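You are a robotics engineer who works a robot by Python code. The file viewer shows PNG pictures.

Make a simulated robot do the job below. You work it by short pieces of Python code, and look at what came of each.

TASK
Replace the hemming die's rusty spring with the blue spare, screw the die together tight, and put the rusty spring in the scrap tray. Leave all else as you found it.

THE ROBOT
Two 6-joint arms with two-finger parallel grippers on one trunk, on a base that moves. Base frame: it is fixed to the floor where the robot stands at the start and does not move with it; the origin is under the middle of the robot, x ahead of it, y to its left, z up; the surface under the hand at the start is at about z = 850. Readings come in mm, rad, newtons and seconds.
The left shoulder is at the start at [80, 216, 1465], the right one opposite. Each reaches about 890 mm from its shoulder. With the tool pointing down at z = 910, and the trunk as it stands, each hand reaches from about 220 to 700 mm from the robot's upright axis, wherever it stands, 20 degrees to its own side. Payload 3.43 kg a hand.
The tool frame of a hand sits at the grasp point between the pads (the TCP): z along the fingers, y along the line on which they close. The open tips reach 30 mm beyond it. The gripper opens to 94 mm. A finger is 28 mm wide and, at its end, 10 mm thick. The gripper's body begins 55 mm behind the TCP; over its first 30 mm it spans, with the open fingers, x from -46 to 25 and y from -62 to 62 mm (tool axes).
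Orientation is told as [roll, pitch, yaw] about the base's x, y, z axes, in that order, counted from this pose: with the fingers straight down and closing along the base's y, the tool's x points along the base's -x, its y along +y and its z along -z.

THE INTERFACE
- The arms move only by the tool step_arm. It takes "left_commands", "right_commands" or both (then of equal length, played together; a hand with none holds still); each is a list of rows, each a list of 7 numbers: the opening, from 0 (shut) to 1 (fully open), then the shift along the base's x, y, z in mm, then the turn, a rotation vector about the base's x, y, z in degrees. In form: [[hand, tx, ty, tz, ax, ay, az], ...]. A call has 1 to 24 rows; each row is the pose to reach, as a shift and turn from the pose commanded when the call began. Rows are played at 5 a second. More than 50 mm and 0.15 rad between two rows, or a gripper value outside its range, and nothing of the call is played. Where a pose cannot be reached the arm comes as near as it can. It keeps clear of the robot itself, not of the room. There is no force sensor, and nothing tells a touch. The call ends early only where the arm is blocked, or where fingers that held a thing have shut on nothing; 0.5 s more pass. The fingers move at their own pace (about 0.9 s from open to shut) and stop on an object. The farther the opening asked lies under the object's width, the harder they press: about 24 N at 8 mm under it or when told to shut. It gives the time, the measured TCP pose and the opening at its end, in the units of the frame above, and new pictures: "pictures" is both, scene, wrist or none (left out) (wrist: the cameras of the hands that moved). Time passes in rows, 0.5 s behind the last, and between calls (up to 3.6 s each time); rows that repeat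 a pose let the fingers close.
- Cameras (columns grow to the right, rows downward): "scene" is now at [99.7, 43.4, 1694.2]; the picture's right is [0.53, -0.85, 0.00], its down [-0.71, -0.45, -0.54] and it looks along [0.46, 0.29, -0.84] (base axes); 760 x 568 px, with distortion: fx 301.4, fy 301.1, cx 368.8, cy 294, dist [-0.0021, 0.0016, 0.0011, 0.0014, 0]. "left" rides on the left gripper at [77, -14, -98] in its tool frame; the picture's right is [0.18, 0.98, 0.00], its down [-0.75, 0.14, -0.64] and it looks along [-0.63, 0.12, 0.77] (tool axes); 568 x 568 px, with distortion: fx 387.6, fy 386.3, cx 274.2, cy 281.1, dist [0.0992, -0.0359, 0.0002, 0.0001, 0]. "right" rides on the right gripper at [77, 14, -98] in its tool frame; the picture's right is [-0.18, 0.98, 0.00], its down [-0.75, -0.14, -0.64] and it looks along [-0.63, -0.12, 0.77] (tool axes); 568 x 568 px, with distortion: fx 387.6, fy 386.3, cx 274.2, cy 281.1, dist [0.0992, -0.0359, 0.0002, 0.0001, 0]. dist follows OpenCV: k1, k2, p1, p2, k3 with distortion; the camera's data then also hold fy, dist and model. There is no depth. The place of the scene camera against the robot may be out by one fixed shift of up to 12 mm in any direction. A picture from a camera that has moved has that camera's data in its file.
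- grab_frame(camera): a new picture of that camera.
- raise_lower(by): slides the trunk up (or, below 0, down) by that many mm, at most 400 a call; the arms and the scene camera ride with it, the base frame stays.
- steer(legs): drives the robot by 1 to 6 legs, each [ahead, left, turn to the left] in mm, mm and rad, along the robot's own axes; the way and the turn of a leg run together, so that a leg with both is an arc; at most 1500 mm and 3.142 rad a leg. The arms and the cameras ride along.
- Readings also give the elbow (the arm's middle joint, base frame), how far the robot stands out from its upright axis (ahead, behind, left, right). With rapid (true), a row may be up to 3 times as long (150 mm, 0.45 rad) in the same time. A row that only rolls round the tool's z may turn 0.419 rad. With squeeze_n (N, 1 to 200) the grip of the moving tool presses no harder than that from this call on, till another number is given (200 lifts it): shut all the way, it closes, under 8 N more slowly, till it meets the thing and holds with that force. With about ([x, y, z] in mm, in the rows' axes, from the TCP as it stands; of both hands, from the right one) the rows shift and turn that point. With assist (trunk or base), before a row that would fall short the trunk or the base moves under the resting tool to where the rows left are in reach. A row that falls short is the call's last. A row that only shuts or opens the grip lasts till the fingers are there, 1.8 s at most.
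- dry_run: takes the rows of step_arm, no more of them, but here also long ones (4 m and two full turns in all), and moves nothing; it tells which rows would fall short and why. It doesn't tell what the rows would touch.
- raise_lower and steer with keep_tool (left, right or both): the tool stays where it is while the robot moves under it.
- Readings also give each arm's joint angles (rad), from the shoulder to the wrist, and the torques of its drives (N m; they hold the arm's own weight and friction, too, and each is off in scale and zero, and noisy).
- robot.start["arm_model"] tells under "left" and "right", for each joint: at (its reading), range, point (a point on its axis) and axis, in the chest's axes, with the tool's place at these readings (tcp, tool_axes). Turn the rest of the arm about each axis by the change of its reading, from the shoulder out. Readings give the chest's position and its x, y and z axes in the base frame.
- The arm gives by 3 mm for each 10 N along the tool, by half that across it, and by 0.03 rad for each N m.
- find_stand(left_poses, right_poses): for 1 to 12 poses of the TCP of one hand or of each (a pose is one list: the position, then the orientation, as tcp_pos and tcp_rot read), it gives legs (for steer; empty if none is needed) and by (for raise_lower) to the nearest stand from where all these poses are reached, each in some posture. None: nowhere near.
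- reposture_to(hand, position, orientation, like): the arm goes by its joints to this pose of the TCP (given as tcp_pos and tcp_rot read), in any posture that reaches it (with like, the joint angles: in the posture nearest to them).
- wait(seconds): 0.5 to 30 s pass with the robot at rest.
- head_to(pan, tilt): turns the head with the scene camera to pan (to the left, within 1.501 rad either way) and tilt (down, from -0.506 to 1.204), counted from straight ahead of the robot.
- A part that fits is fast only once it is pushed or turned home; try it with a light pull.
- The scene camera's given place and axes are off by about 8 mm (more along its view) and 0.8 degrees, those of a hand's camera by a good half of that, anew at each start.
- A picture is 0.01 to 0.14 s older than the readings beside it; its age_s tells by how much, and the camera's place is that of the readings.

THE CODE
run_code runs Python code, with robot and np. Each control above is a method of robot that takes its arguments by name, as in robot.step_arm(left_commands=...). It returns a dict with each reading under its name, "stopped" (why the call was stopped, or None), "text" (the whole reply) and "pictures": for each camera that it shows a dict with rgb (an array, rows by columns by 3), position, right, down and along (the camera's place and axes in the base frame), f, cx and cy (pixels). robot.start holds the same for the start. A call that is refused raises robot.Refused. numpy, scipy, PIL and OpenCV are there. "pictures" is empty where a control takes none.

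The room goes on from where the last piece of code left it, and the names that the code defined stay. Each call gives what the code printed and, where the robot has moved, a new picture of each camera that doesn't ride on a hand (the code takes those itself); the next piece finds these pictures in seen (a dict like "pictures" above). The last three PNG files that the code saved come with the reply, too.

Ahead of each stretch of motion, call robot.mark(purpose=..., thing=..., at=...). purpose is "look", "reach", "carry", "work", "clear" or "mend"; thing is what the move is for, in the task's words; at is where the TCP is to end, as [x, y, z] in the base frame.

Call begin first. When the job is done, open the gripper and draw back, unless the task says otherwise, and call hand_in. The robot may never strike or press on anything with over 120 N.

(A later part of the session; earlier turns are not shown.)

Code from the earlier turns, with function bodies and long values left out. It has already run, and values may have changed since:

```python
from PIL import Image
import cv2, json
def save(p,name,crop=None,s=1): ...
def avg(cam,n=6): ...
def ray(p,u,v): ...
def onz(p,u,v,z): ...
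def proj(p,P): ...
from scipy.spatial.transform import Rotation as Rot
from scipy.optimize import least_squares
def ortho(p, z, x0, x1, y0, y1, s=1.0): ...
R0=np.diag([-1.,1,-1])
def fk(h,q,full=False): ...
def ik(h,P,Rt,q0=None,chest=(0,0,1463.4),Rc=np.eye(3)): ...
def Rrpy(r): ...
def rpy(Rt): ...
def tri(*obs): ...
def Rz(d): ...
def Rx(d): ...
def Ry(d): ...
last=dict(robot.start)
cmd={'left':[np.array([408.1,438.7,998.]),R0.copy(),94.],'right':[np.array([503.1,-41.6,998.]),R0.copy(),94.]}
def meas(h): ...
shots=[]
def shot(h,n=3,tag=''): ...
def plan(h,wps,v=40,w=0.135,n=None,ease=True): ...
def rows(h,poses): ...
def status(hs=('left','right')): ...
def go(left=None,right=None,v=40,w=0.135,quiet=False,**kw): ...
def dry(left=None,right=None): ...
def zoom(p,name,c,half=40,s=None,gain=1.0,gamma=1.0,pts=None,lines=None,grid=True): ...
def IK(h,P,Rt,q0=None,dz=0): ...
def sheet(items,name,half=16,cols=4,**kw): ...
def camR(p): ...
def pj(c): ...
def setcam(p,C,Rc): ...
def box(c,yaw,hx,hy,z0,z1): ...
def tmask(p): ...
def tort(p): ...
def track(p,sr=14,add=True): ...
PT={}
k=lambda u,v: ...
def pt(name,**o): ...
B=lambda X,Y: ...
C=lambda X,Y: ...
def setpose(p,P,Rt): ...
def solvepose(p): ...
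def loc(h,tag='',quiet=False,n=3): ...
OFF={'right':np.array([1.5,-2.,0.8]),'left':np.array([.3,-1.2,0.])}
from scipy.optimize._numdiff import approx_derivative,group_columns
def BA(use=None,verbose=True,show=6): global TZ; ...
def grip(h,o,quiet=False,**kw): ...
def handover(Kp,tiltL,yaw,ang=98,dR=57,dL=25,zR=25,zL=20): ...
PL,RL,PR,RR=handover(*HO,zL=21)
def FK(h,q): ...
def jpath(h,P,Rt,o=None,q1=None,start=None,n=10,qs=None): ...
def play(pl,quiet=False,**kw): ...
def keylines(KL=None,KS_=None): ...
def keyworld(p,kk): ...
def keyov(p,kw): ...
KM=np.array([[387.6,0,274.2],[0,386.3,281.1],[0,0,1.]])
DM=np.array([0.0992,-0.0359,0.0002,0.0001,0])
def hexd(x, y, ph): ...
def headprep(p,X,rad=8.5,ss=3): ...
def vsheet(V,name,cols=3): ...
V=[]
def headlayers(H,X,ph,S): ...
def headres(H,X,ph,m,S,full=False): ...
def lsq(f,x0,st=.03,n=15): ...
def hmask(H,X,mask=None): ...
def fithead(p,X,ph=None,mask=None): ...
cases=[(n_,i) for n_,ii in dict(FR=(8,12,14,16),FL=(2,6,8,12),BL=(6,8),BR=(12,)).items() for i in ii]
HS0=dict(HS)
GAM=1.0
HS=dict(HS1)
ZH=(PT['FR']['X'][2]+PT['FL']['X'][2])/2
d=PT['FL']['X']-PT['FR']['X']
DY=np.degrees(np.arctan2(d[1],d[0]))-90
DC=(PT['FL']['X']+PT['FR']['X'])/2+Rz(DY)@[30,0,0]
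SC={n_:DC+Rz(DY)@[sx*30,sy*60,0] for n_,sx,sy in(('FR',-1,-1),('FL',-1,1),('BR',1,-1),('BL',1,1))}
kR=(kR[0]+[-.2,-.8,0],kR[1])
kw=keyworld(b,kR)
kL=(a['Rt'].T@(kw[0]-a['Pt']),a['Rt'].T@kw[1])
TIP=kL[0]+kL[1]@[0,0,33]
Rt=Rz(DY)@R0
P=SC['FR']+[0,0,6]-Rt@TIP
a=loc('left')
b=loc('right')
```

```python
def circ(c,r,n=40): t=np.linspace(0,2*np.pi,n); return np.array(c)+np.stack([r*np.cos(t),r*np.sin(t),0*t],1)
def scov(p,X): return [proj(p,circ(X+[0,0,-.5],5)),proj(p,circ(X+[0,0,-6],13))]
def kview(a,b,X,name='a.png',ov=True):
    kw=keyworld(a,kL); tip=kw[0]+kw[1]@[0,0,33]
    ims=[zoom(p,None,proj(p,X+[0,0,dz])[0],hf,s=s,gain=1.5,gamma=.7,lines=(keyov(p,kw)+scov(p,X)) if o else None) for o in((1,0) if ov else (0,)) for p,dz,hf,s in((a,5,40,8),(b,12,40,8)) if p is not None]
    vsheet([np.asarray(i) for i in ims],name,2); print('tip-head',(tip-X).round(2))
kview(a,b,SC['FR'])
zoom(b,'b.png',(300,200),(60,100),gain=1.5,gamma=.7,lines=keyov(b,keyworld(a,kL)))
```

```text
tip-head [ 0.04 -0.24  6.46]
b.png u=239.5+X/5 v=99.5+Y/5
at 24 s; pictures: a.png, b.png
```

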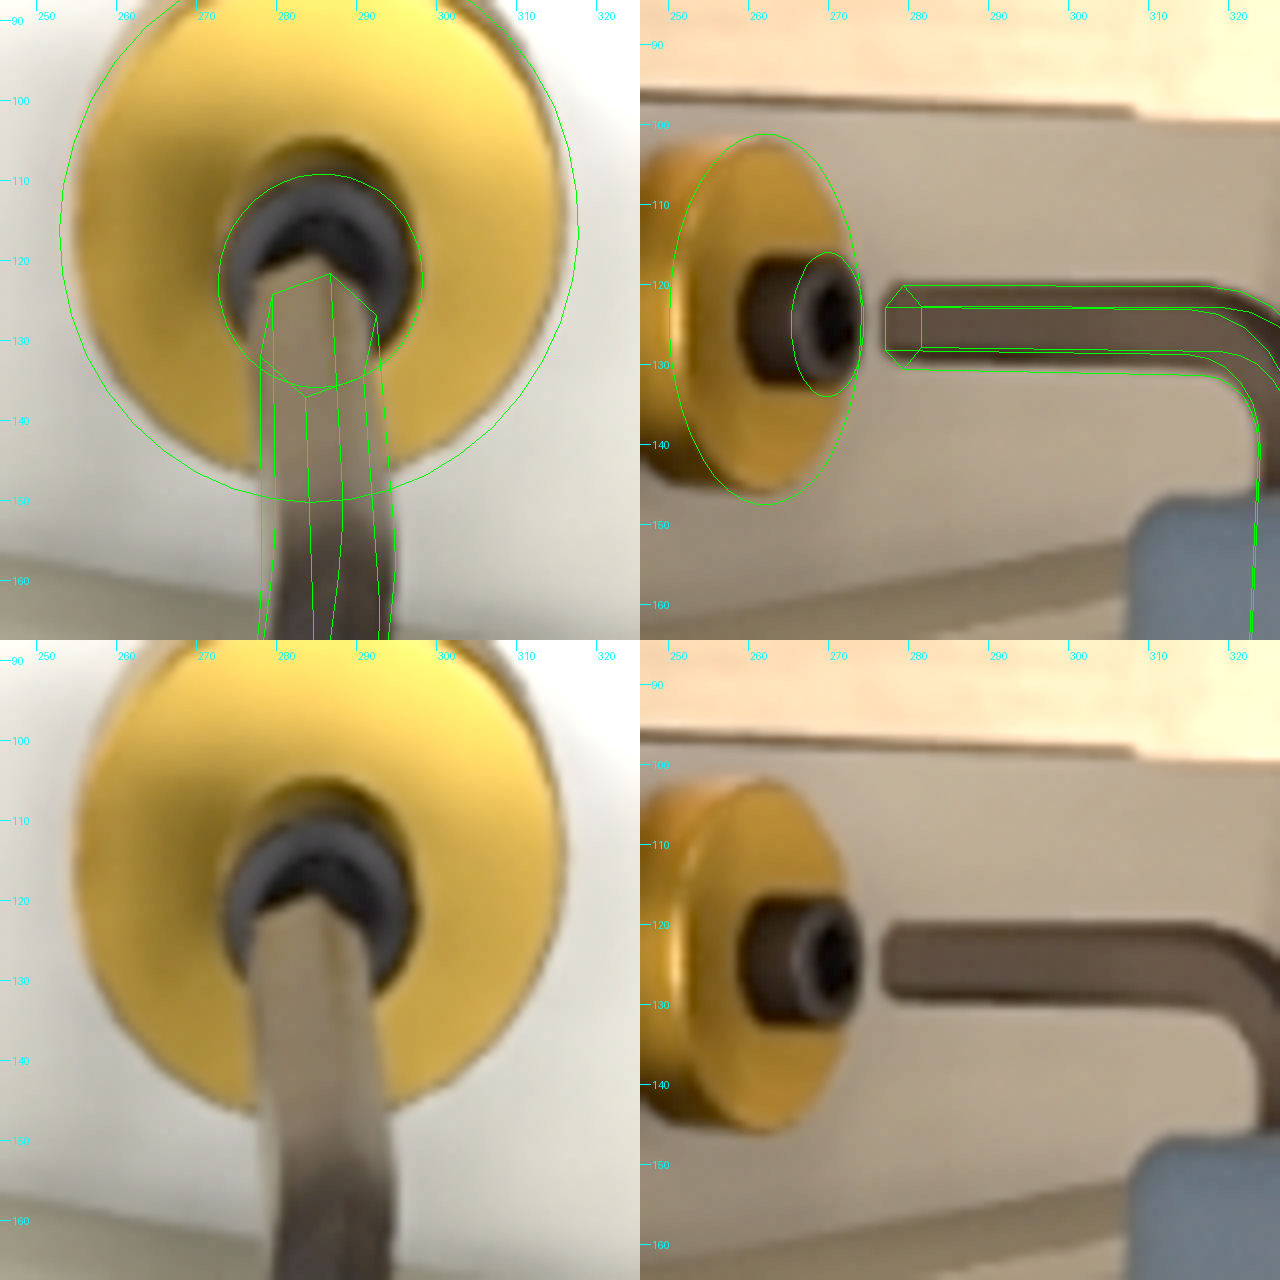

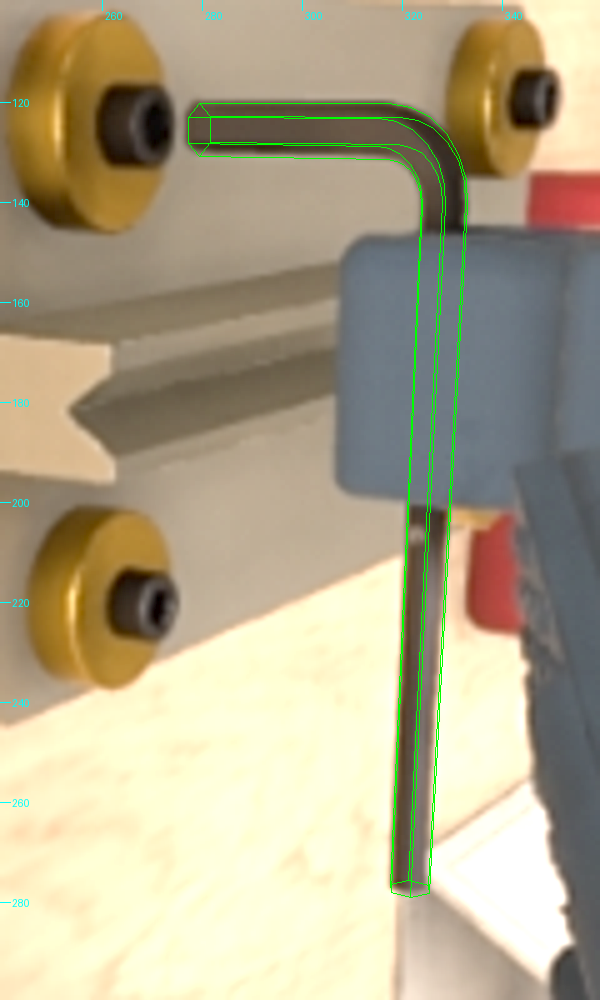

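```python
kL=(kL[0]+[.6,-.1,0],Rx(.7)@kL[1]); TIP=kL[0]+kL[1]@[0,0,33]; print(TIP)
def scov(p,X): return [proj(p,circ(X+[0,0,-.6],4.8)),proj(p,circ(X+[0,0,-6.2],12.3))]
def keymask(p,kw):
    m=np.ones((568,568),np.uint8); L_=np.array(keyov(p,kw)[:6])
    for j in range(L_.shape[1]-1): cv2.fillConvexPoly(m,cv2.convexHull(L_[:,j:j+2].reshape(-1,2).round().astype(np.int32)),0)
    return cv2.erode(m,np.ones((5,5),np.uint8))
def tiprel(a,X,ph=50.4):
    kw=keyworld(a,kL); f=fithead(a,X,ph,keymask(a,kw)); tip=kw[0]+kw[1]@[0,0,33]
    print('head fit off',(f['X']-X).round(2),'rms',round(f['rms'],1),'tip-head',(tip-f['X']).round(2),'key yaw',round(np.degrees(np.arctan2(-kw[1][1,0],-kw[1][0,0])),2)); return tip-f['X']
e=tiprel(a,SC['FR'])
P=cmd['left'][0]-[e[0],e[1],0]
robot.mark(purpose='work',thing='front right screw',at=(P-[0,0,9]).round().tolist())
go(left=[(P-[0,0,4],None,None),(P-[0,0,e[2]+2.6],None,None)],v=3)
a=loc('left');b=loc('right');tiprel(a,SC['FR']);kview(a,b,SC['FR'])
```

```text
[25.423 -0.645 56.13 ]
head fit off [-0.24  0.1   0.  ] rms 8.5 tip-head [-0.4  -0.73  6.46] key yaw -9.94
left P [549.6  86.2 984.1] err [ 0.6 -0.2  1. ] rerr [-0.21 -0.2  -0.12] open 4.0 q [-0.688, 0.37, 0.0, 1.344, 0.002, -1.709, 0.342] tq [-0.63, 15.17, 0.07, 6.62, 0.02, -0.25, -0.05]
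t 25.0 chest [84.1, 97.3, 1505.1]
shot 20 left (70, 0.03) true [549.09  85.45 983.44] vs cmd [ 0.05 -0.92  0.37] [-0.16 -0.23 -0.19] | read [0.5 0.7 0.7] [ 0.4 -0.3 -1.3]
shot 21 right (19, 0.05) true [ 548.52  -34.59 1009.71] vs cmd [ 0.52  0.41 -0.29] [ 0.46  0.15 -0.29] | read [ 0.7  0.1 -0.4] [-0.6  0.3  0.5]
head fit off [-0.25  0.08  0.  ] rms 8.2 tip-head [-0.25  0.26 -2.3 ] key yaw -9.91
tip-head [-0.49  0.34 -2.3 ]
at 25 s; pictures: scene, a.png
```

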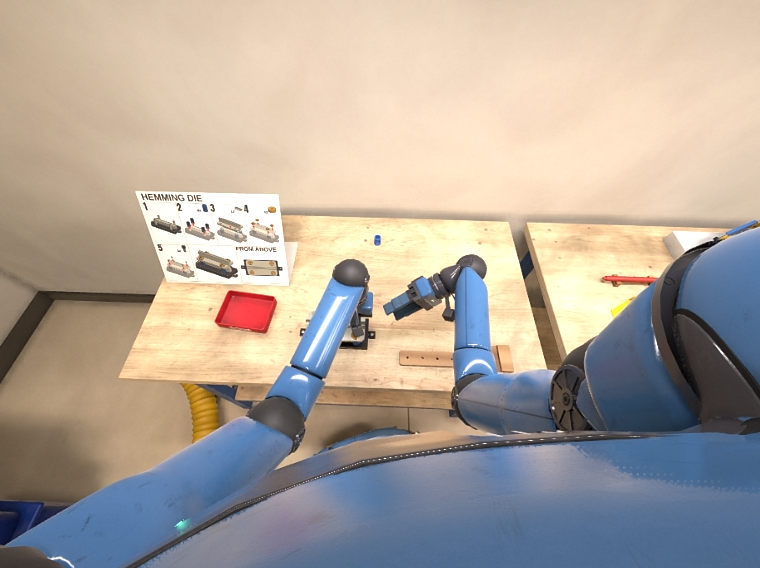

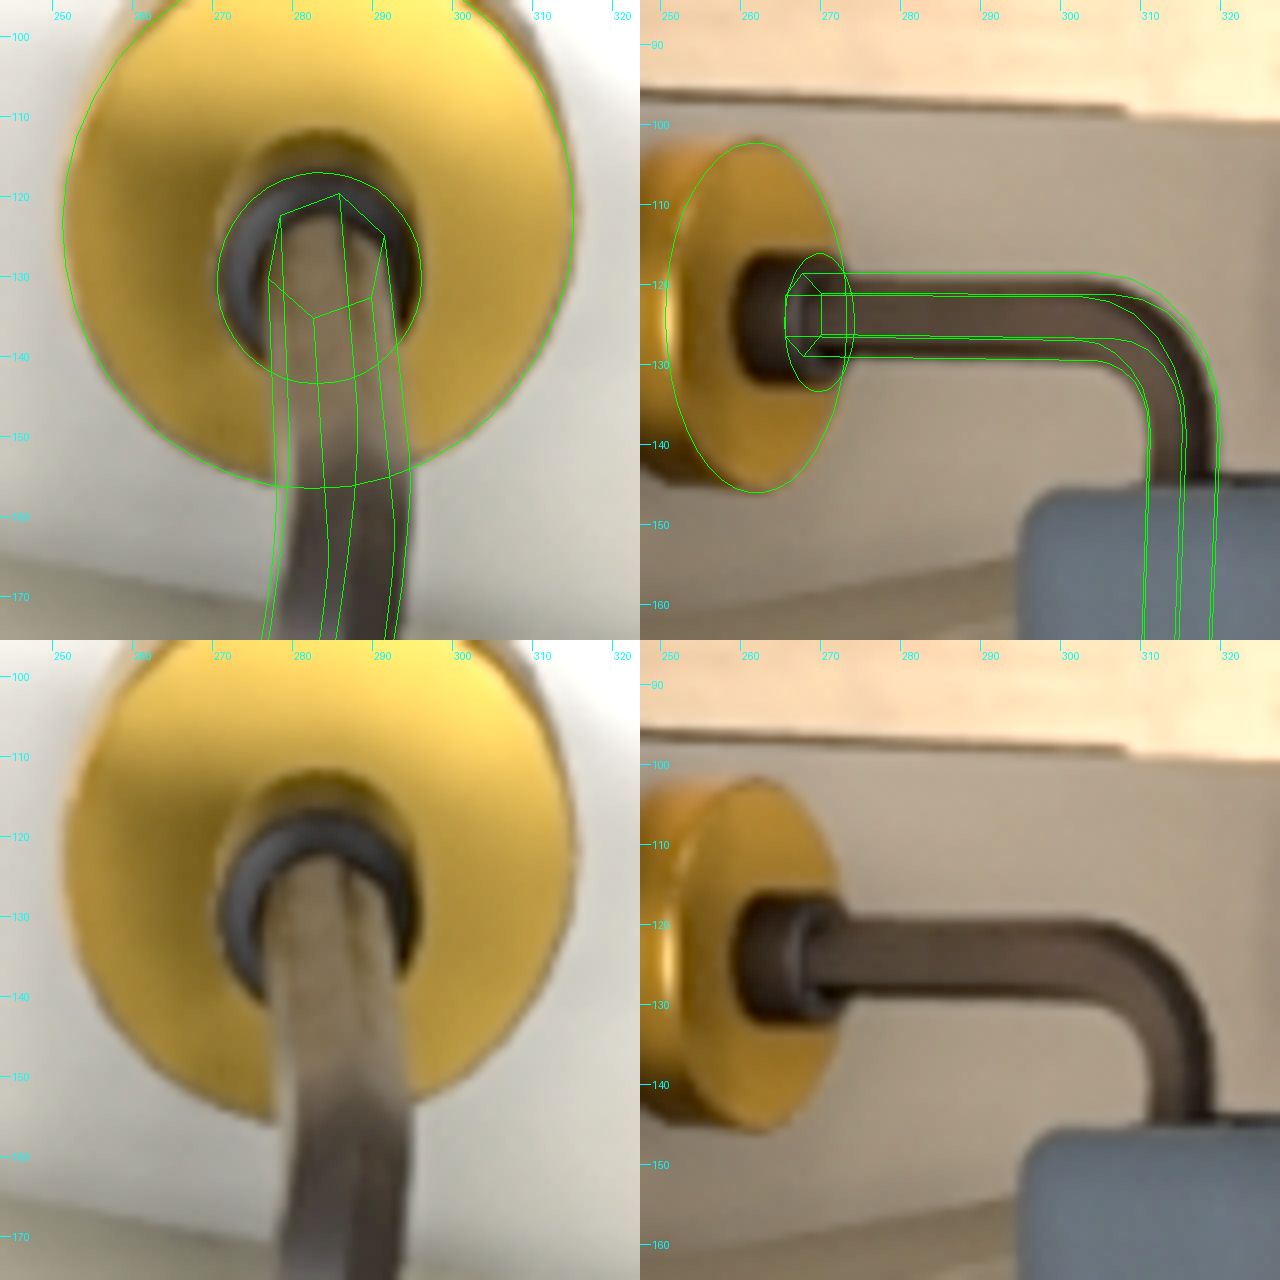

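```python
kL=(kL[0]+[-.2,-.15,0],kL[1]); TIP=kL[0]+kL[1]@[0,0,33]
def arc(h,deg,tip,dz=0,step=5,start=None):
    P,Rt,o=start or cmd[h]; c=P+Rt@tip; n=max(1,int(np.ceil(abs(deg)/step)))
    return [(c+[0,0,dz*t]-Rz(deg*t)@Rt@tip,Rz(deg*t)@Rt,None) for t in np.arange(1,n+1)/n]
s=[cmd['left'][0]-[0,0,1.5],cmd['left'][1],0]
go(left=[(s[0],None,None)]+arc('left',10,TIP,start=s),v=1.5,w=.06)
a=loc('left');b=loc('right');tiprel(a,SC['FR']);kview(a,b,SC['FR'])
```

```text
left P [550.   88.7 983.5] err [ 0.7 -2.1  1.9] rerr [-0.17 -0.12  0.08] open 4.0 q [-0.679, 0.367, 0.0, 1.346, 0.002, -1.709, 0.511] tq [0.39, 13.85, 0.33, 5.81, -0.09, 0.16, 0.09]
t 26.5 chest [83.7, 97.4, 1505.1]
shot 22 left (49, 0.05) true [549.5   89.03 982.63] vs cmd [ 0.24 -1.73  1.06] [-0.05 -0.17 -0.11] | read [ 0.5 -0.3  0.9] [ 1.5  0.2 -0.9]
shot 23 right (19, 0.05) true [ 548.3   -34.55 1009.78] vs cmd [ 0.3   0.45 -0.22] [ 0.46  0.13 -0.29] | read [ 0.7  0.2 -0.4] [-0.7  0.4  0.5]
head fit off [-0.27 -0.01  0.  ] rms 6.5 tip-head [ 0.07 -0.58 -3.07] key yaw 0.18
tip-head [-0.2  -0.59 -3.07]
at 26 s; pictures: scene, a.png
```

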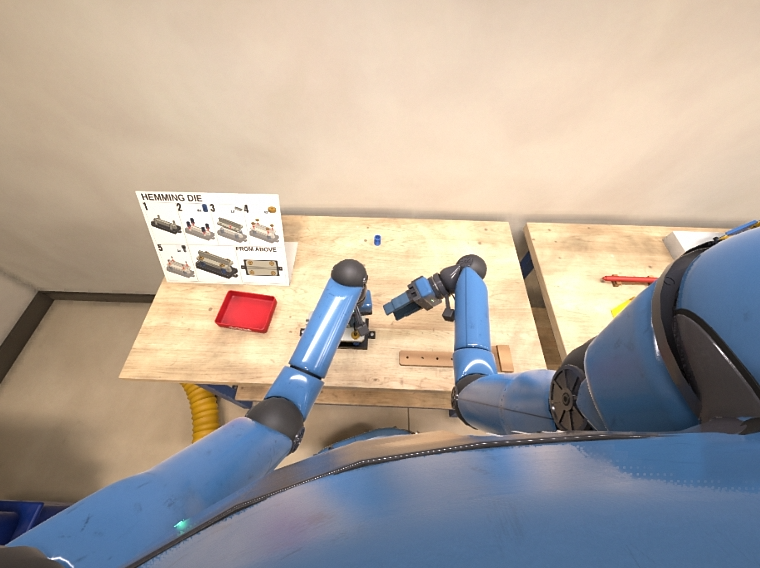

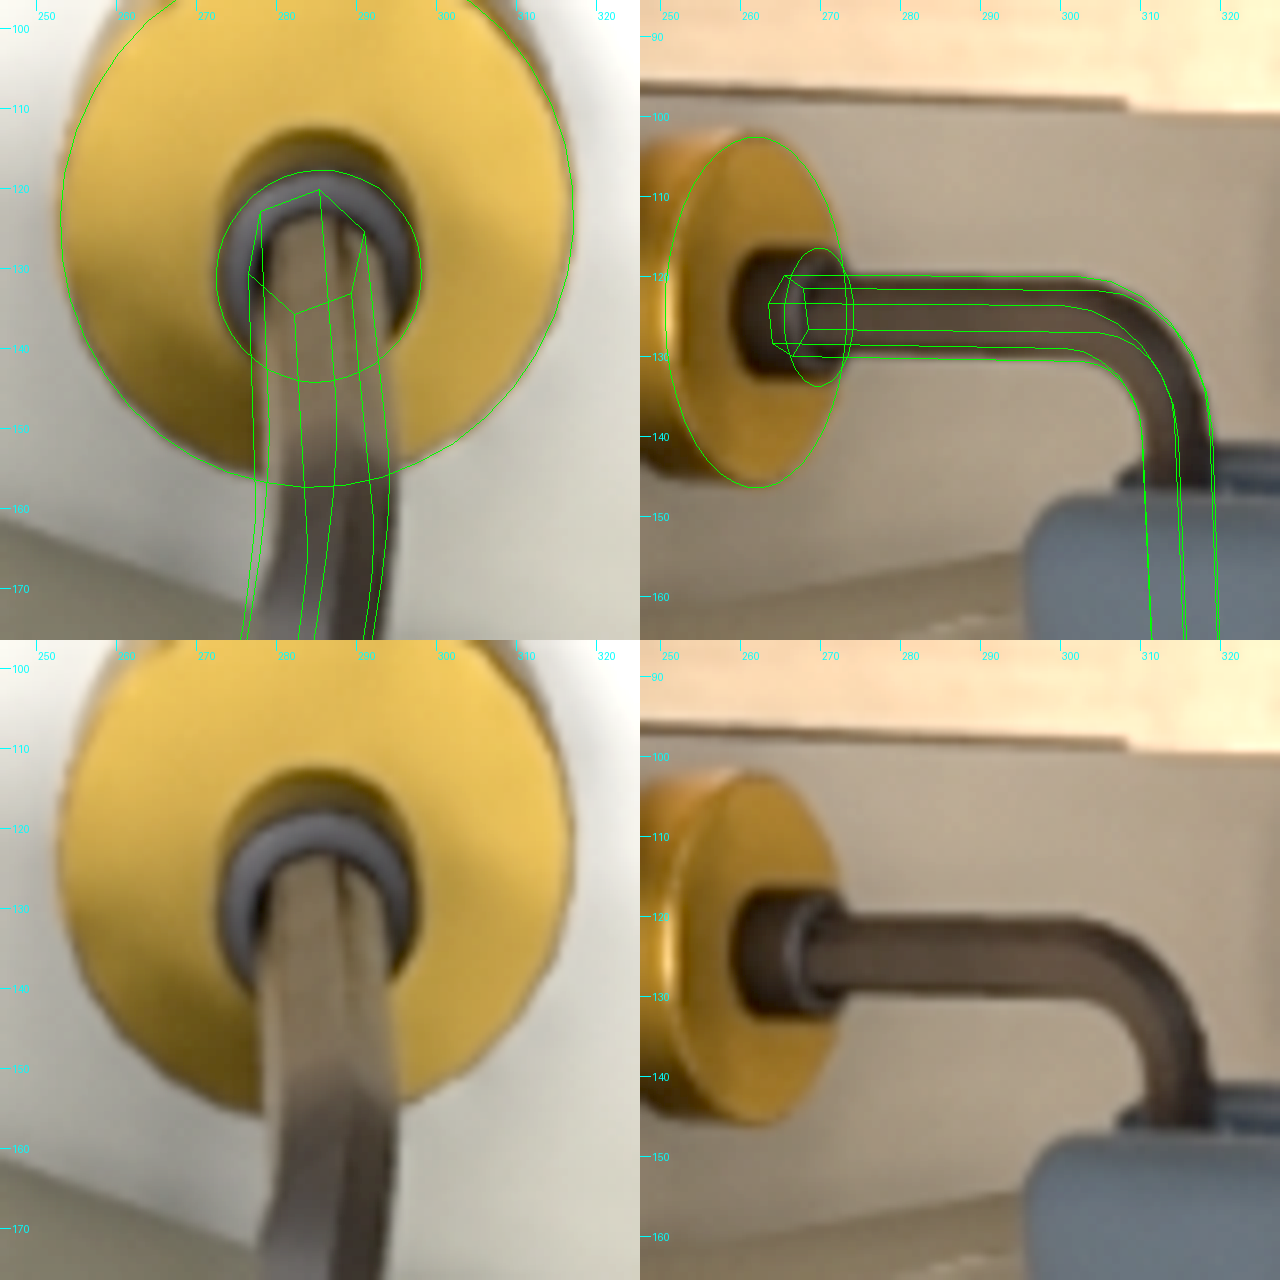

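```python
for d in(8,12):
    go(left=arc('left',d,TIP),w=.07)
    if last['left_opening']>5.5: break
a=loc('left');b=loc('right');tiprel(a,SC['FR']);kview(a,b,SC['FR'])
```

```text
left P [551.3  92.2 982.7] err [ 2.4 -2.1  1.1] rerr [-0.15 -0.19 -0.3 ] open 4.0 q [-0.674, 0.361, 0.0, 1.354, 0.002, -1.712, 0.641] tq [-1.2, 13.04, 0.19, 5.82, 0.06, -0.1, -0.03]
t 27.1 chest [83.8, 97.5, 1505.1]
left P [547.6  98.7 982. ] err [ 0.2 -0.6  0.4] rerr [-0.42 -0.34 -0.1 ] open 4.0 q [-0.665, 0.346, 0.0, 1.377, 0.003, -1.716, 0.845] tq [0.09, 13.43, 0.3, 6.54, -0.07, -0.36, 0.05]
t 28.4 chest [84.2, 97.4, 1505.0]
code3:17: RuntimeWarning: overflow encountered in cast
  return cv2.remap(p['rgb'],u.astype(np.float32),v.astype(np.float32),cv2.INTER_CUBIC)
shot 24 left (38, 0.05) true [547.82  97.97 982.61] vs cmd [ 0.41 -1.36  1.04] [-0.33 -0.32 -0.18] | read [-0.2  0.7 -0.6] [ 1.2  0.3 -0.3]
shot 25 right (19, 0.06) true [ 548.56  -34.52 1009.74] vs cmd [ 0.56  0.48 -0.26] [ 0.46  0.15 -0.29] | read [ 0.7  0.1 -0.4] [-0.7  0.3  0.5]
head fit off [-0.17  0.11  0.  ] rms 6.7 tip-head [ 0.26 -0.58 -3.09] key yaw 20.11
tip-head [ 0.09 -0.46 -3.09]
at 28 s; pictures: scene, a.png
```

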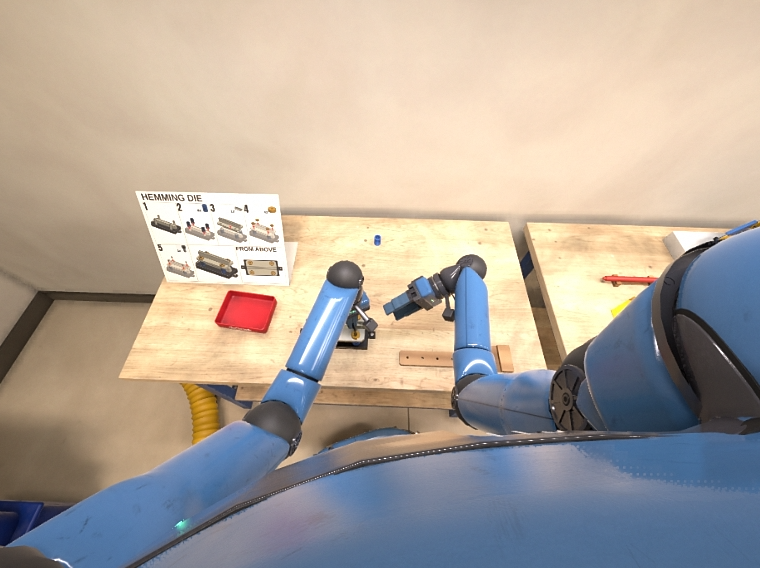

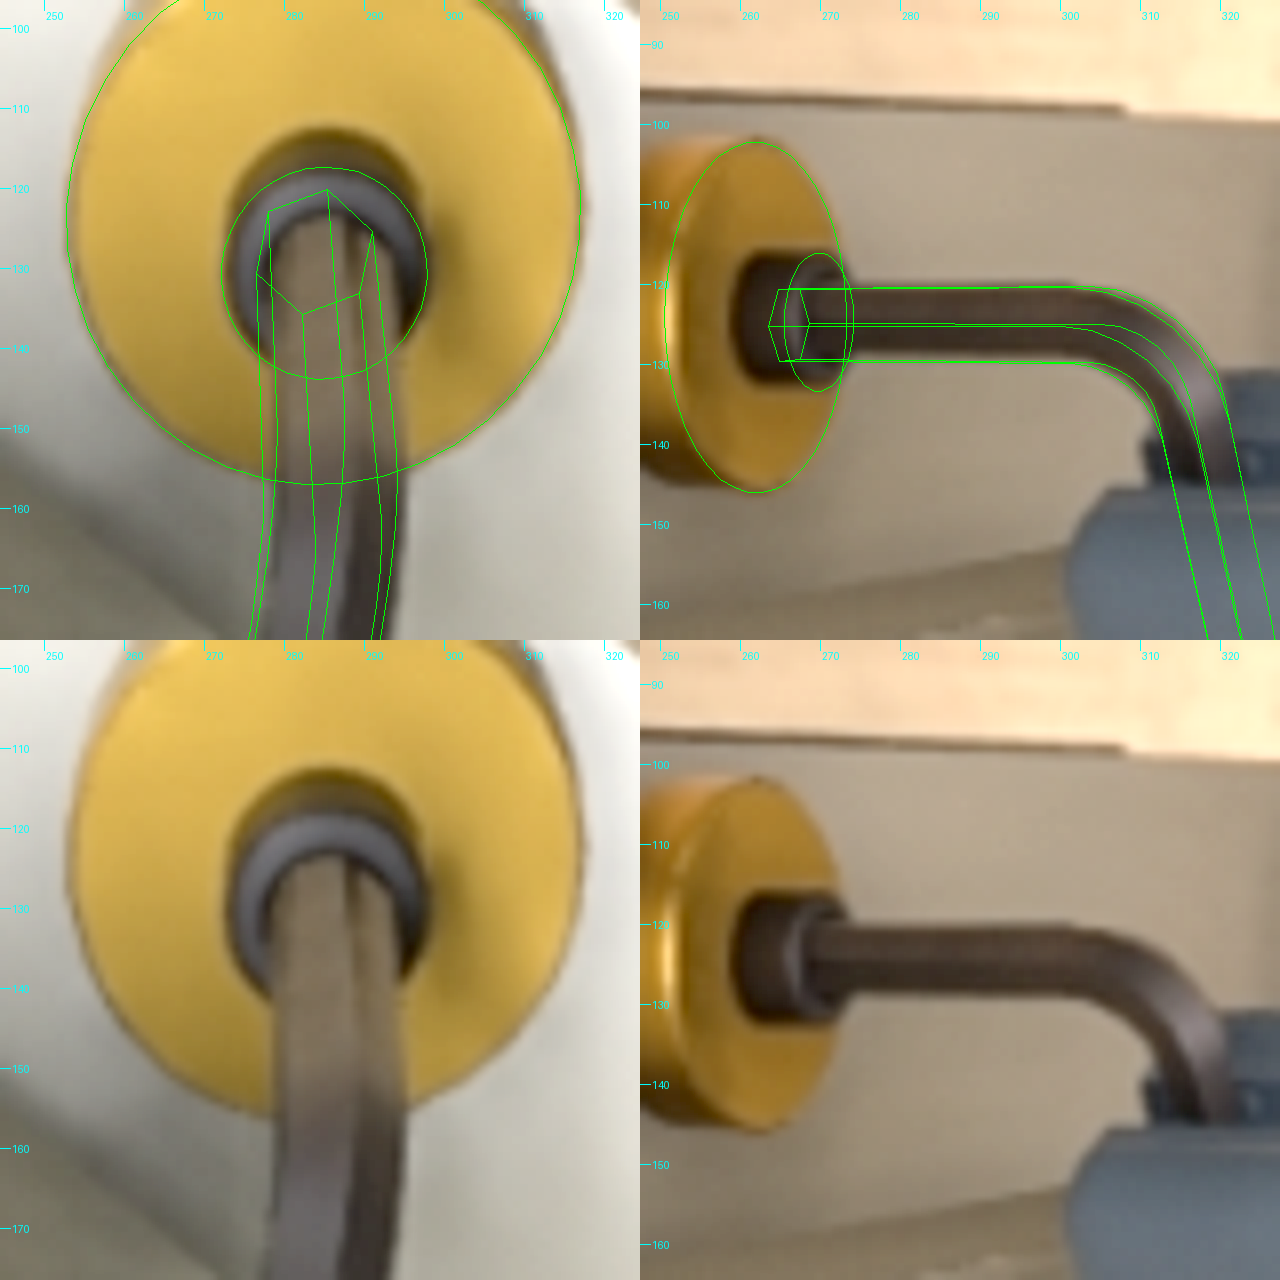

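```python
import warnings; warnings.filterwarnings('ignore')
kL=(kL[0]+[.1,.35,0],Rx(-.4)@kL[1]); TIP=kL[0]+kL[1]@[0,0,33]
W=arc('left',60,TIP,dz=.3)
go(left=W)
go(left=[(cmd['left'][0]+[0,0,5],None,None),(cmd['left'][0]+[3,0,26],None,None)],v=12)
a=loc('left');b=loc('right');kview(a,b,SC['FR'])
f=fithead(a,SC['FR'],None,keymask(a,keyworld(a,kL))); print(f['X'],f['ph'],f['rms']); save(a,'l.png',s=1.8)
```

```text
left P [528.8 113.1 983.3] err [ 1.  -2.2  1.4] rerr [ 0.02 -0.24  0.12] open 4.0 q [-0.656, 0.276, 0.0, 1.48, -0.002, -1.752, 1.887] tq [-1.12, 11.81, 0.36, 6.34, -0.01, -0.31, -0.04]
t 30.7 chest [85.4, 98.2, 1504.6]
left P [ 530.6  113.5 1008. ] err [-0.2 -1.8  0.1] rerr [ 0.09 -0.13 -0.11] open 4.0 q [-0.653, 0.291, 0.0, 1.538, -0.002, -1.827, 1.88] tq [0.0, 14.01, 0.39, 6.4, -0.04, -0.02, -0.08]
t 31.7 chest [85.2, 98.2, 1504.7]
shot 26 left (12, 0.11) true [ 530.89  114.12 1007.98] vs cmd [ 0.12 -1.2   0.11] [ 0.12 -0.01 -0.05] | read [-0.3 -0.6  0. ] [ 1.1 -0.2 -0.3]
shot 27 right (19, 0.06) true [ 548.6   -34.55 1009.64] vs cmd [ 0.6   0.45 -0.36] [ 0.46  0.16 -0.28] | read [ 0.7  0.2 -0.4] [-0.6  0.3  0.5]
tip-head [ 2.21  0.59 22.3 ]
[524.498  88.993 929.497] 55.468108369550755 8.6596495435506
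at 32 s; pictures: scene, a.png, l.png
```

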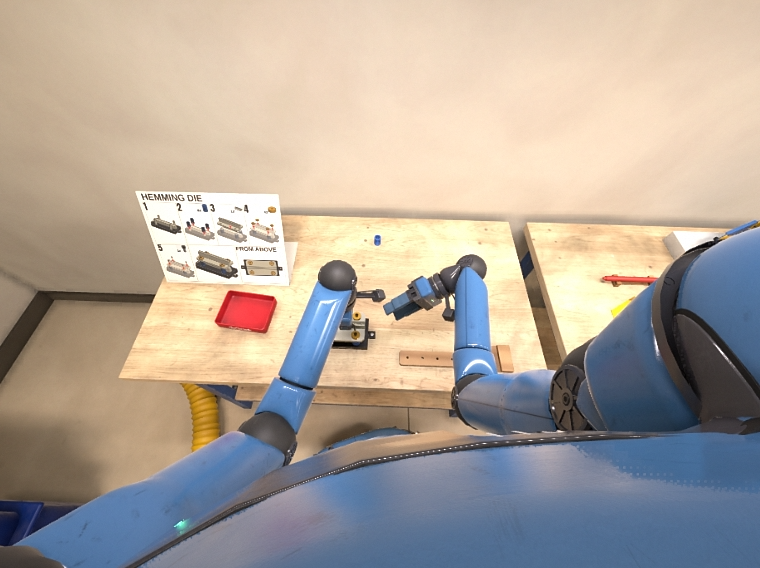

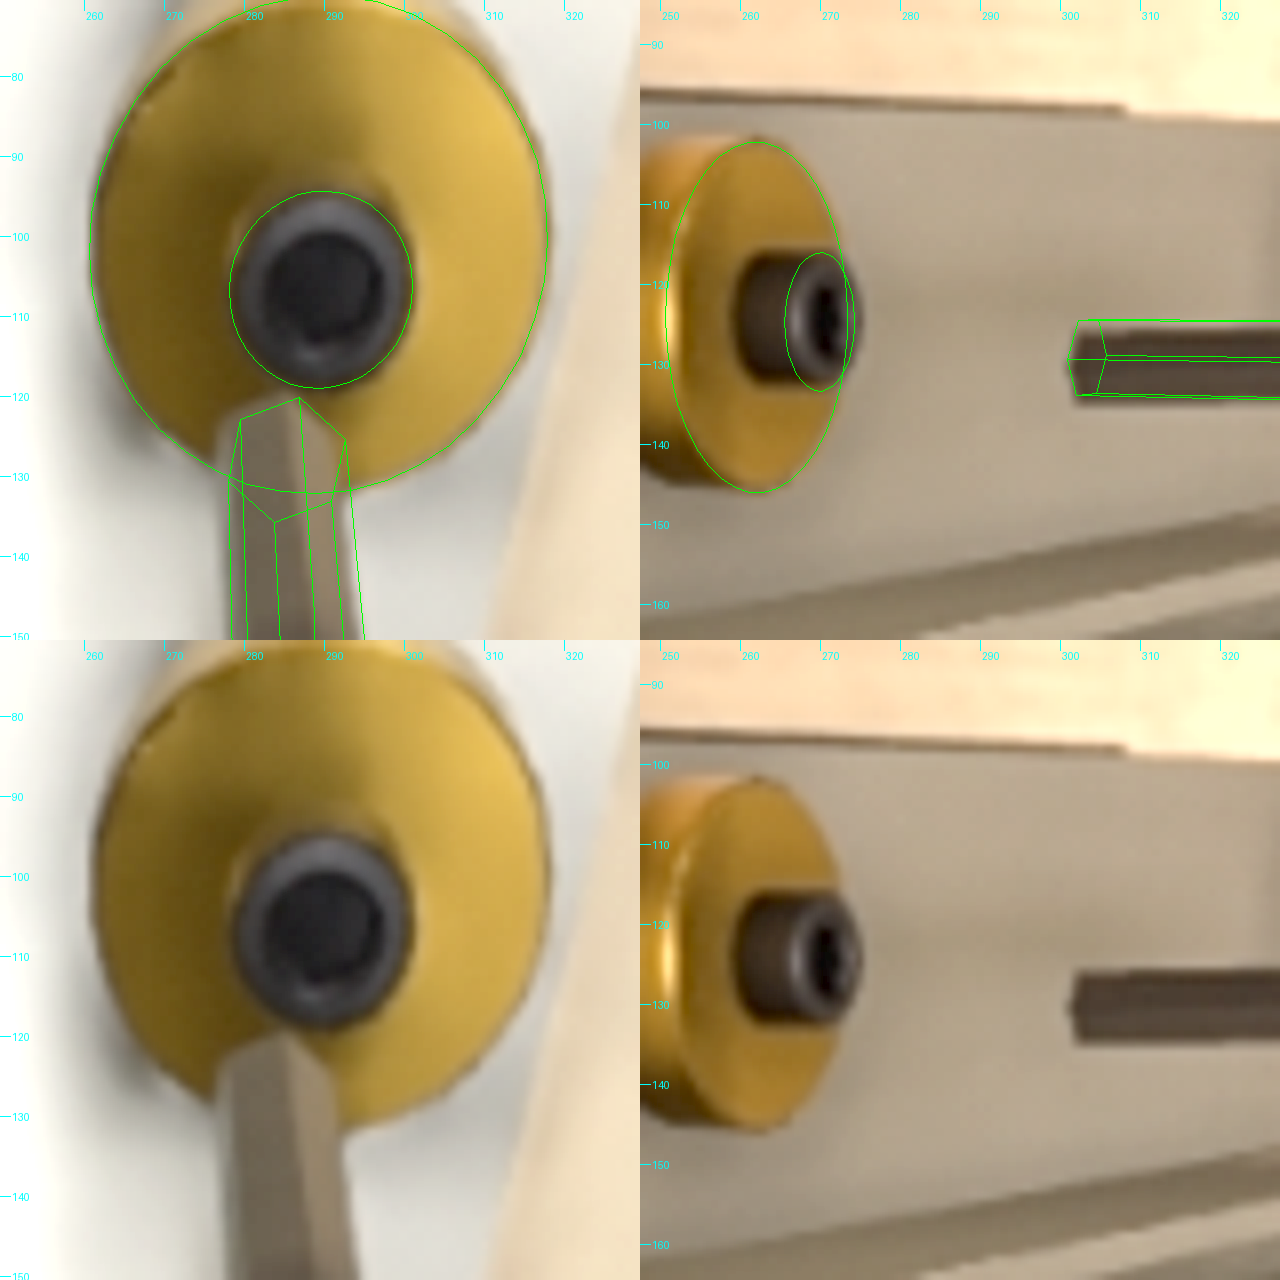

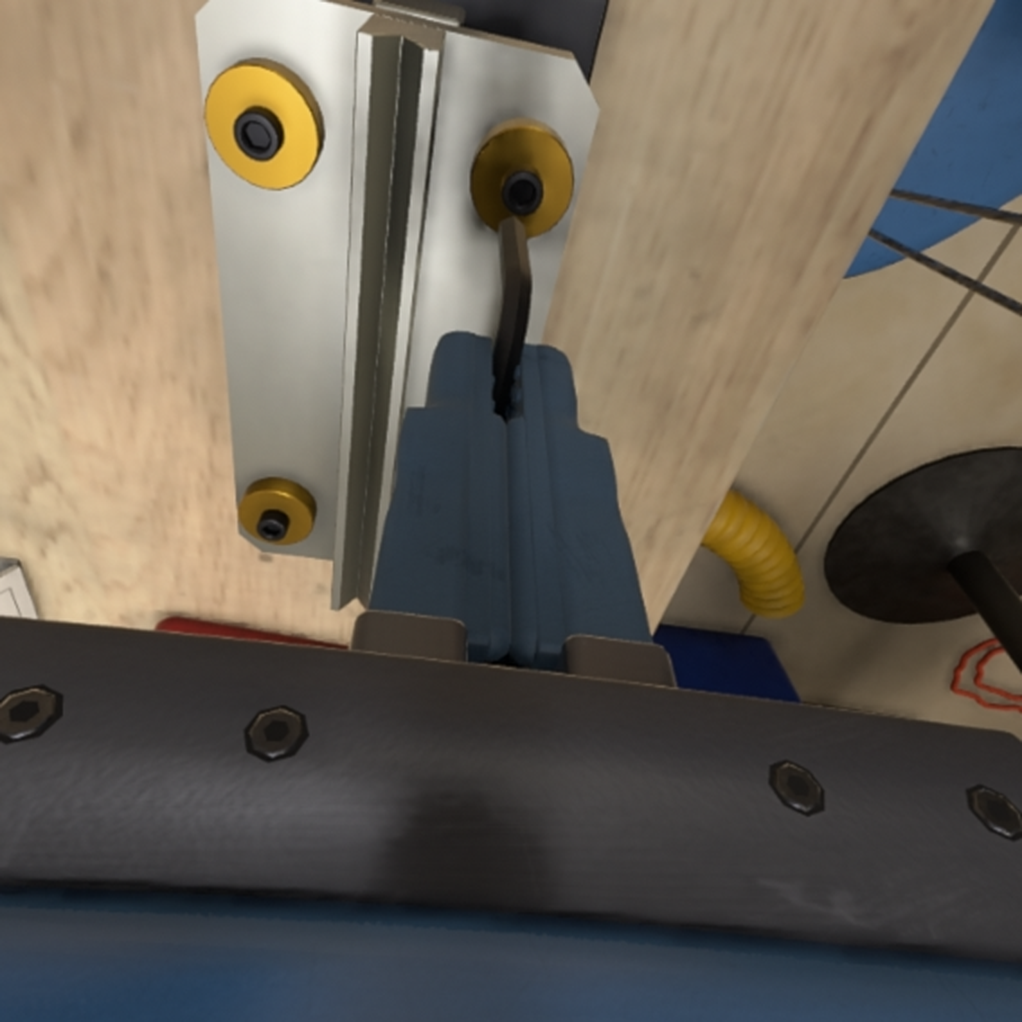

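```python
a['rgb']=avg('left',16)['rgb']
def hortho(p,X,g=None):
    o=ortho(p,X[2]-1,X[0]-6,X[0]+6,X[1]-6,X[1]+6,400/12)[:400,:400].astype(float); g=g or 230/np.percentile(o[110:290,110:290],99)
    return np.clip(o*g,0,255).astype(np.uint8)
V=[hortho(shots[12],SC['FR']),hortho(a,SC['FR']),hortho(a,SC['BR'])]
for i in(19,27): V.append(np.asarray(zoom(shots[i],None,(264,124),20,s=10,gain=2,gamma=.7)))
d=dict(shots[27]); d['rgb']=np.clip(128+3*(shots[27]['rgb'].astype(int)-shots[19]['rgb']),0,255).astype(np.uint8); V.append(np.asarray(zoom(d,None,(250,150),100,s=2)))
vsheet(V,'a.png')
```

```text
at 32 s; pictures: a.png
```

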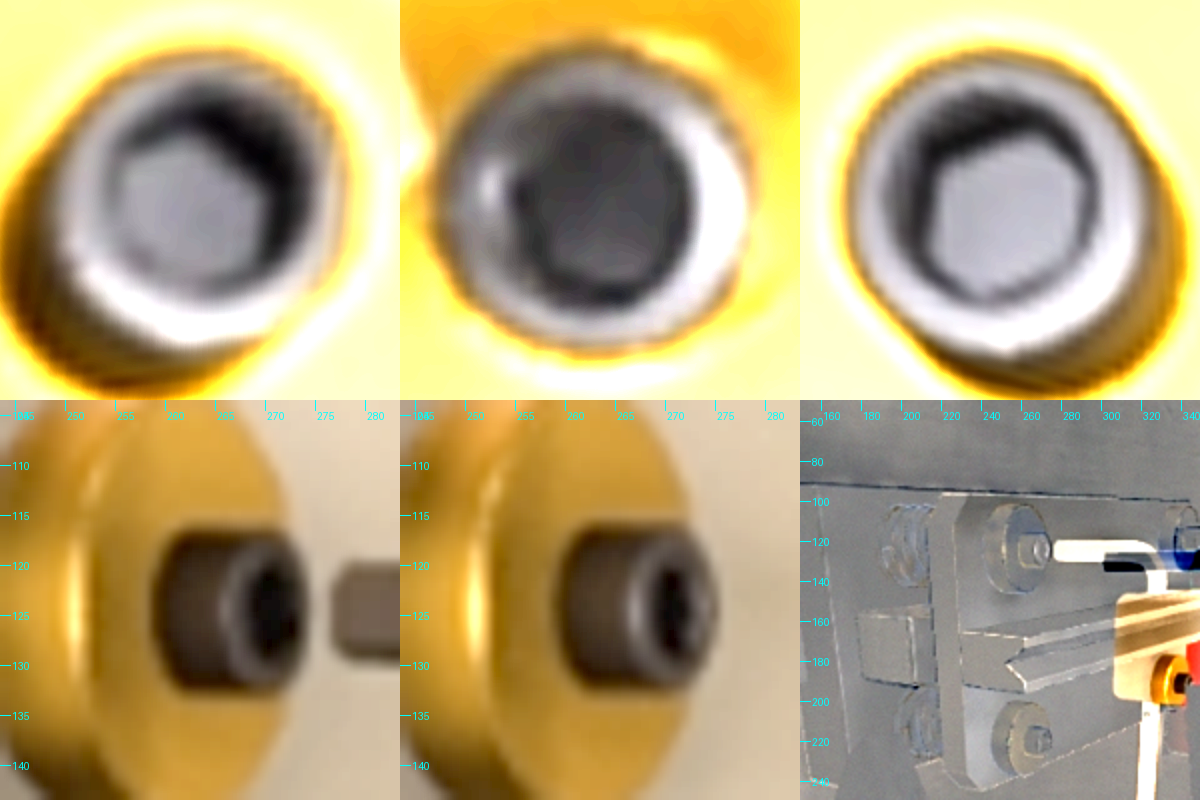

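```python
kL=(kL[0]+[.1,-.2,0],Rx(.4)@kL[1]); TIP=kL[0]+kL[1]@[0,0,33]; print(TIP)
OFF['left']=np.array([.2,-1.1,.15])
NM=dict(FR='front right screw',FL='front left screw',BR='back right screw',BL='back left screw')
def yawof(Rt): return np.degrees(np.arctan2(-Rt[1,0],-Rt[0,0]))
def keypose(X,yaw):
    Rt=Rz(yaw)@R0; return (np.array(X)-Rt@TIP-OFF['left'],Rt,None)
def keyto(n_,yaw,zh=0,hover=4,up=21):
    X=SC[n_]+[0,0,zh]; y0=yawof(cmd['left'][1]); t0=cmd['left'][0]+OFF['left']+cmd['left'][1]@TIP; zt=ZH+up
    W=[]
    if t0[2]<zt-3: W+=[keypose(t0+[0,0,8],y0)]; t0=np.r_[t0[:2],zt]; W+=[keypose(t0,y0+.12*(yaw-y0))]
    for t in np.linspace(0,1,6)[1:]: W.append(keypose(t0+(np.r_[X[:2],zt]-t0)*t,y0+(.12+.76*t)*(yaw-y0)))
    W.append(keypose(X+[0,0,hover],yaw))
    robot.mark(purpose='carry',thing='hex key to the '+NM[n_],at=W[-1][0].round().tolist())
    go(left=W,v=14)
keyto('BR',50.7)
a=loc('left');b=loc('right');e=tiprel(a,SC['BR']);kview(a,b,SC['BR'])
f=fithead(a,SC['FR']); print(f['X'],f['ph'],f['rms']); vsheet([hortho(a,SC['FR'])],'b.png',1)
```

```text
[25.423 -0.645 56.13 ]
left P [598.3 100.2 989.7] err [-0.9  0.4  0.2] rerr [ 0.23 -0.26  0.06] open 4.0 q [-0.621, 0.492, 0.0, 1.171, -0.005, -1.658, 1.333] tq [-0.92, 16.66, 0.32, 7.64, -0.02, 0.03, 0.0]
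t 33.6 chest [83.4, 98.0, 1504.5]
shot 28 left (63, 0.06) true [598.57  98.81 989.47] vs cmd [-0.63 -1.   -0.01] [ 0.21 -0.2   0.07] | read [-0.3  1.4  0.2] [ 1.3  0.4 -0.2]
shot 29 right (19, 0.06) true [ 548.29  -34.43 1009.84] vs cmd [ 0.29  0.57 -0.16] [ 0.45  0.14 -0.29] | read [ 0.7  0.1 -0.4] [-0.7  0.3  0.5]
head fit off [-0.25 -0.21  0.  ] rms 9.0 tip-head [-0.36  0.5   3.71] key yaw 50.68
tip-head [-0.61  0.29  3.71]
[524.334  88.91  929.497] 14.419147827519103 10.909551825920817
at 34 s; pictures: scene, a.png, b.png
```

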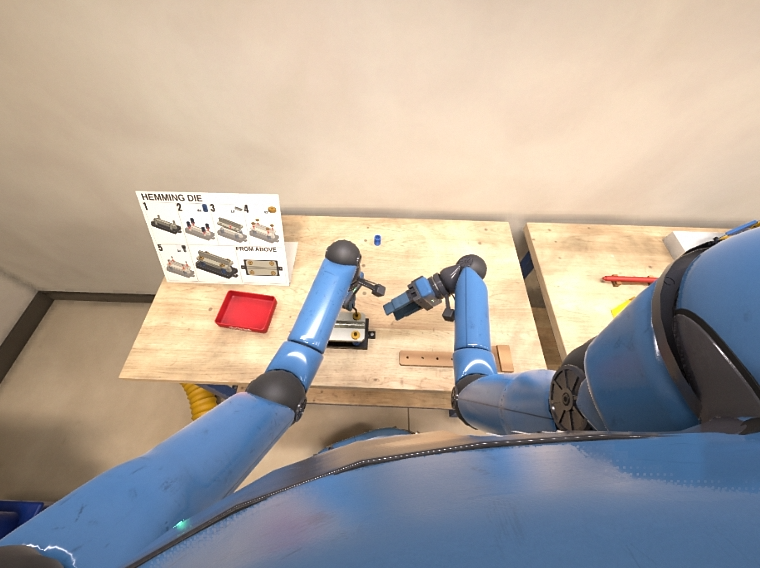

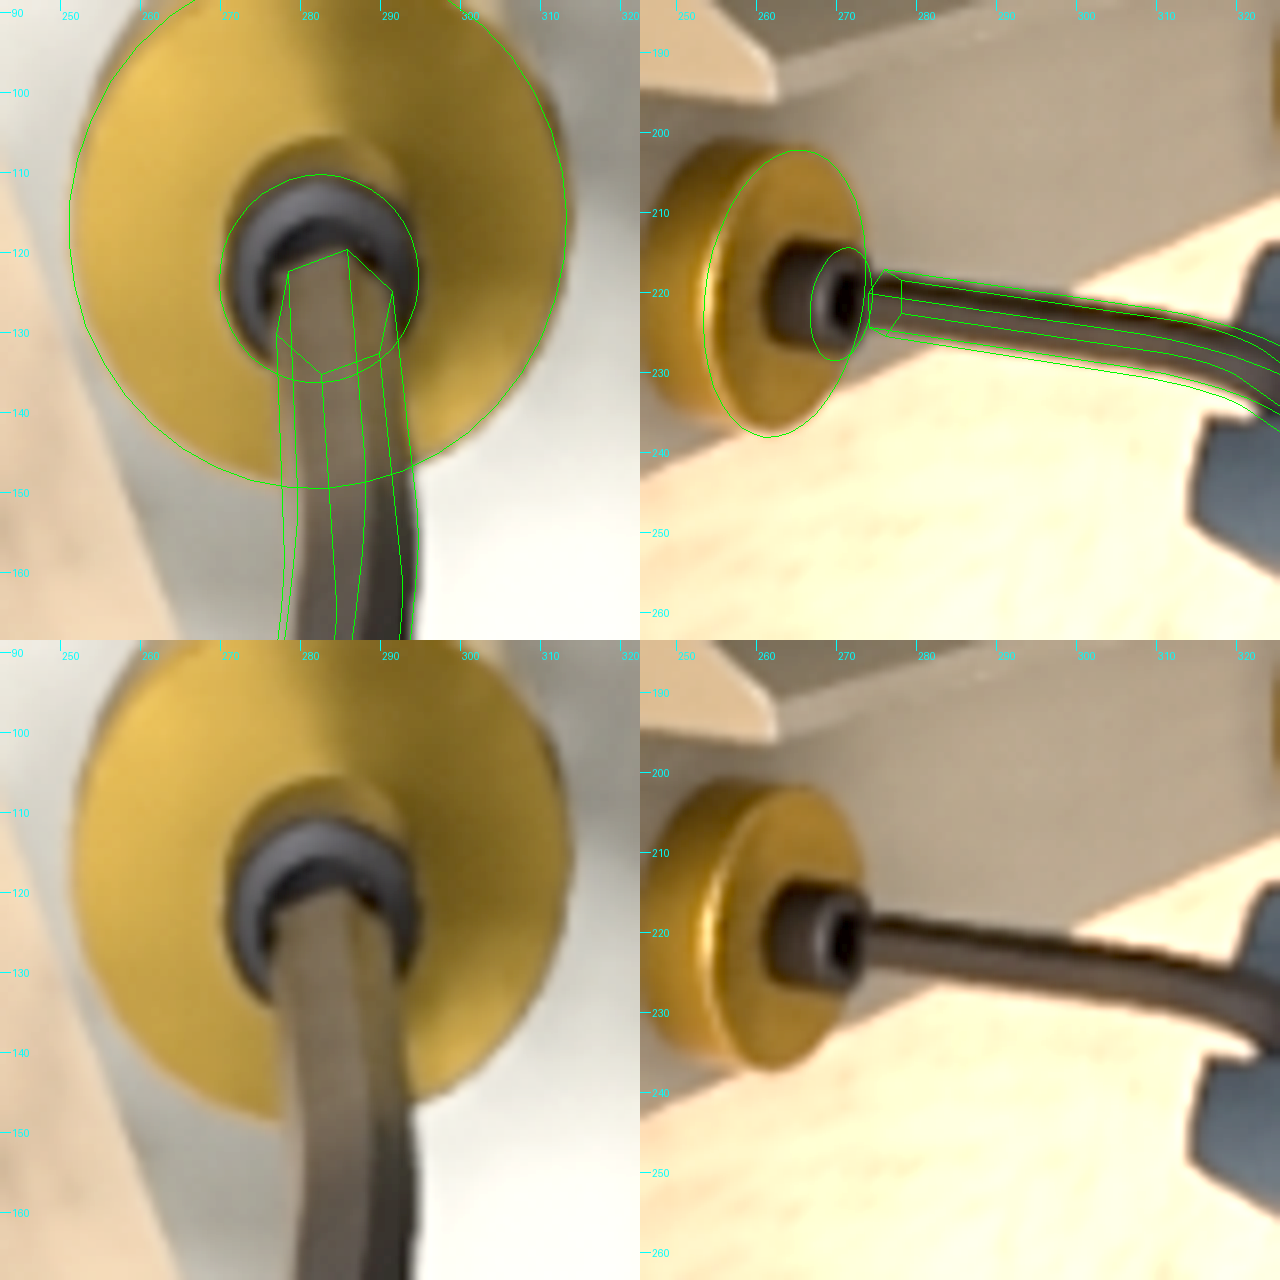

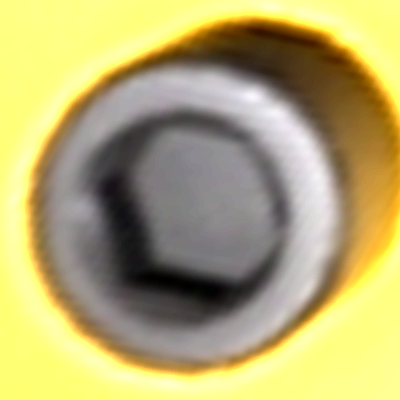

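```python
def keyin(n_,e,depth=3.5):
    P=cmd['left'][0]-[e[0]*.8,e[1]*.8,0]
    robot.mark(purpose='work',thing=NM[n_],at=(P-[0,0,e[2]+depth]).round().tolist())
    go(left=[(P-[0,0,e[2]-1.5],None,None),(P-[0,0,e[2]+depth],None,None)],v=3)
def yawerr(h): return Rot.from_matrix(meas(h)[1]@cmd[h][1].T).as_rotvec(degrees=True)[2]
keyin('BR',e)
a=loc('left');e=tiprel(a,SC['BR'])
if e[2]<-2.4:
    for d in(6.5,2):
        go(left=arc('left',d,TIP),w=.07)
        a=loc('left')
kview(a,loc('right'),SC['BR'])
```

```text
left P [599.7  99.  982. ] err [ 0.2 -0.4 -0.3] rerr [ 0.21 -0.1   0.06] open 4.0 q [-0.621, 0.496, 0.0, 1.141, -0.003, -1.637, 1.332] tq [-0.46, 16.75, 0.5, 7.13, -0.09, 0.26, 0.02]
t 34.7 chest [83.6, 97.8, 1504.5]
shot 30 left (69, 0.05) true [599.3   98.47 982.5 ] vs cmd [-0.2  -0.94  0.23] [ 0.24 -0.11  0.08] | read [ 0.4  0.5 -0.5] [ 0.4  1.1 -0.4]
head fit off [-0.13 -0.07  0.  ] rms 6.4 tip-head [ 0.16  0.05 -3.25] key yaw 50.68
left P [597.3  99.7 983. ] err [ 0.2 -1.3  0.7] rerr [ 0.21  0.   -0.42] open 4.0 q [-0.621, 0.492, 0.0, 1.148, -0.003, -1.642, 1.438] tq [-0.06, 16.72, 0.13, 7.38, 0.09, 0.26, -0.02]
t 35.5 chest [83.5, 98.2, 1504.5]
shot 31 left (67, 0.05) true [597.39  99.65 982.87] vs cmd [ 0.27 -1.4   0.61] [ 0.26  0.09 -0.4 ] | read [-0.1  0.1  0.1] [0.2 0.5 0.2]
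left P [597.7  99.9 983.2] err [ 1.3 -1.6  0.9] rerr [ 0.2  -0.12 -0.19] open 4.0 q [-0.621, 0.487, 0.0, 1.157, -0.005, -1.646, 1.475] tq [-0.81, 15.78, -0.05, 6.75, 0.26, -0.28, 0.08]
t 36.3 chest [85.1, 98.4, 1503.0]
shot 32 left (70, 0.08) true [596.56  99.97 982.65] vs cmd [ 0.2  -1.53  0.38] [ 0.37 -0.02 -0.25] | read [ 1.1 -0.1  0.6] [ 1.2 -1.4 -0.5]
shot 33 right (19, 0.06) true [ 548.61  -34.61 1009.68] vs cmd [ 0.61  0.39 -0.32] [ 0.46  0.15 -0.29] | read [ 0.8  0.2 -0.4] [-0.6  0.3  0.5]
tip-head [ 0.21 -0.41 -3.12]
at 36 s; pictures: scene, a.png
```

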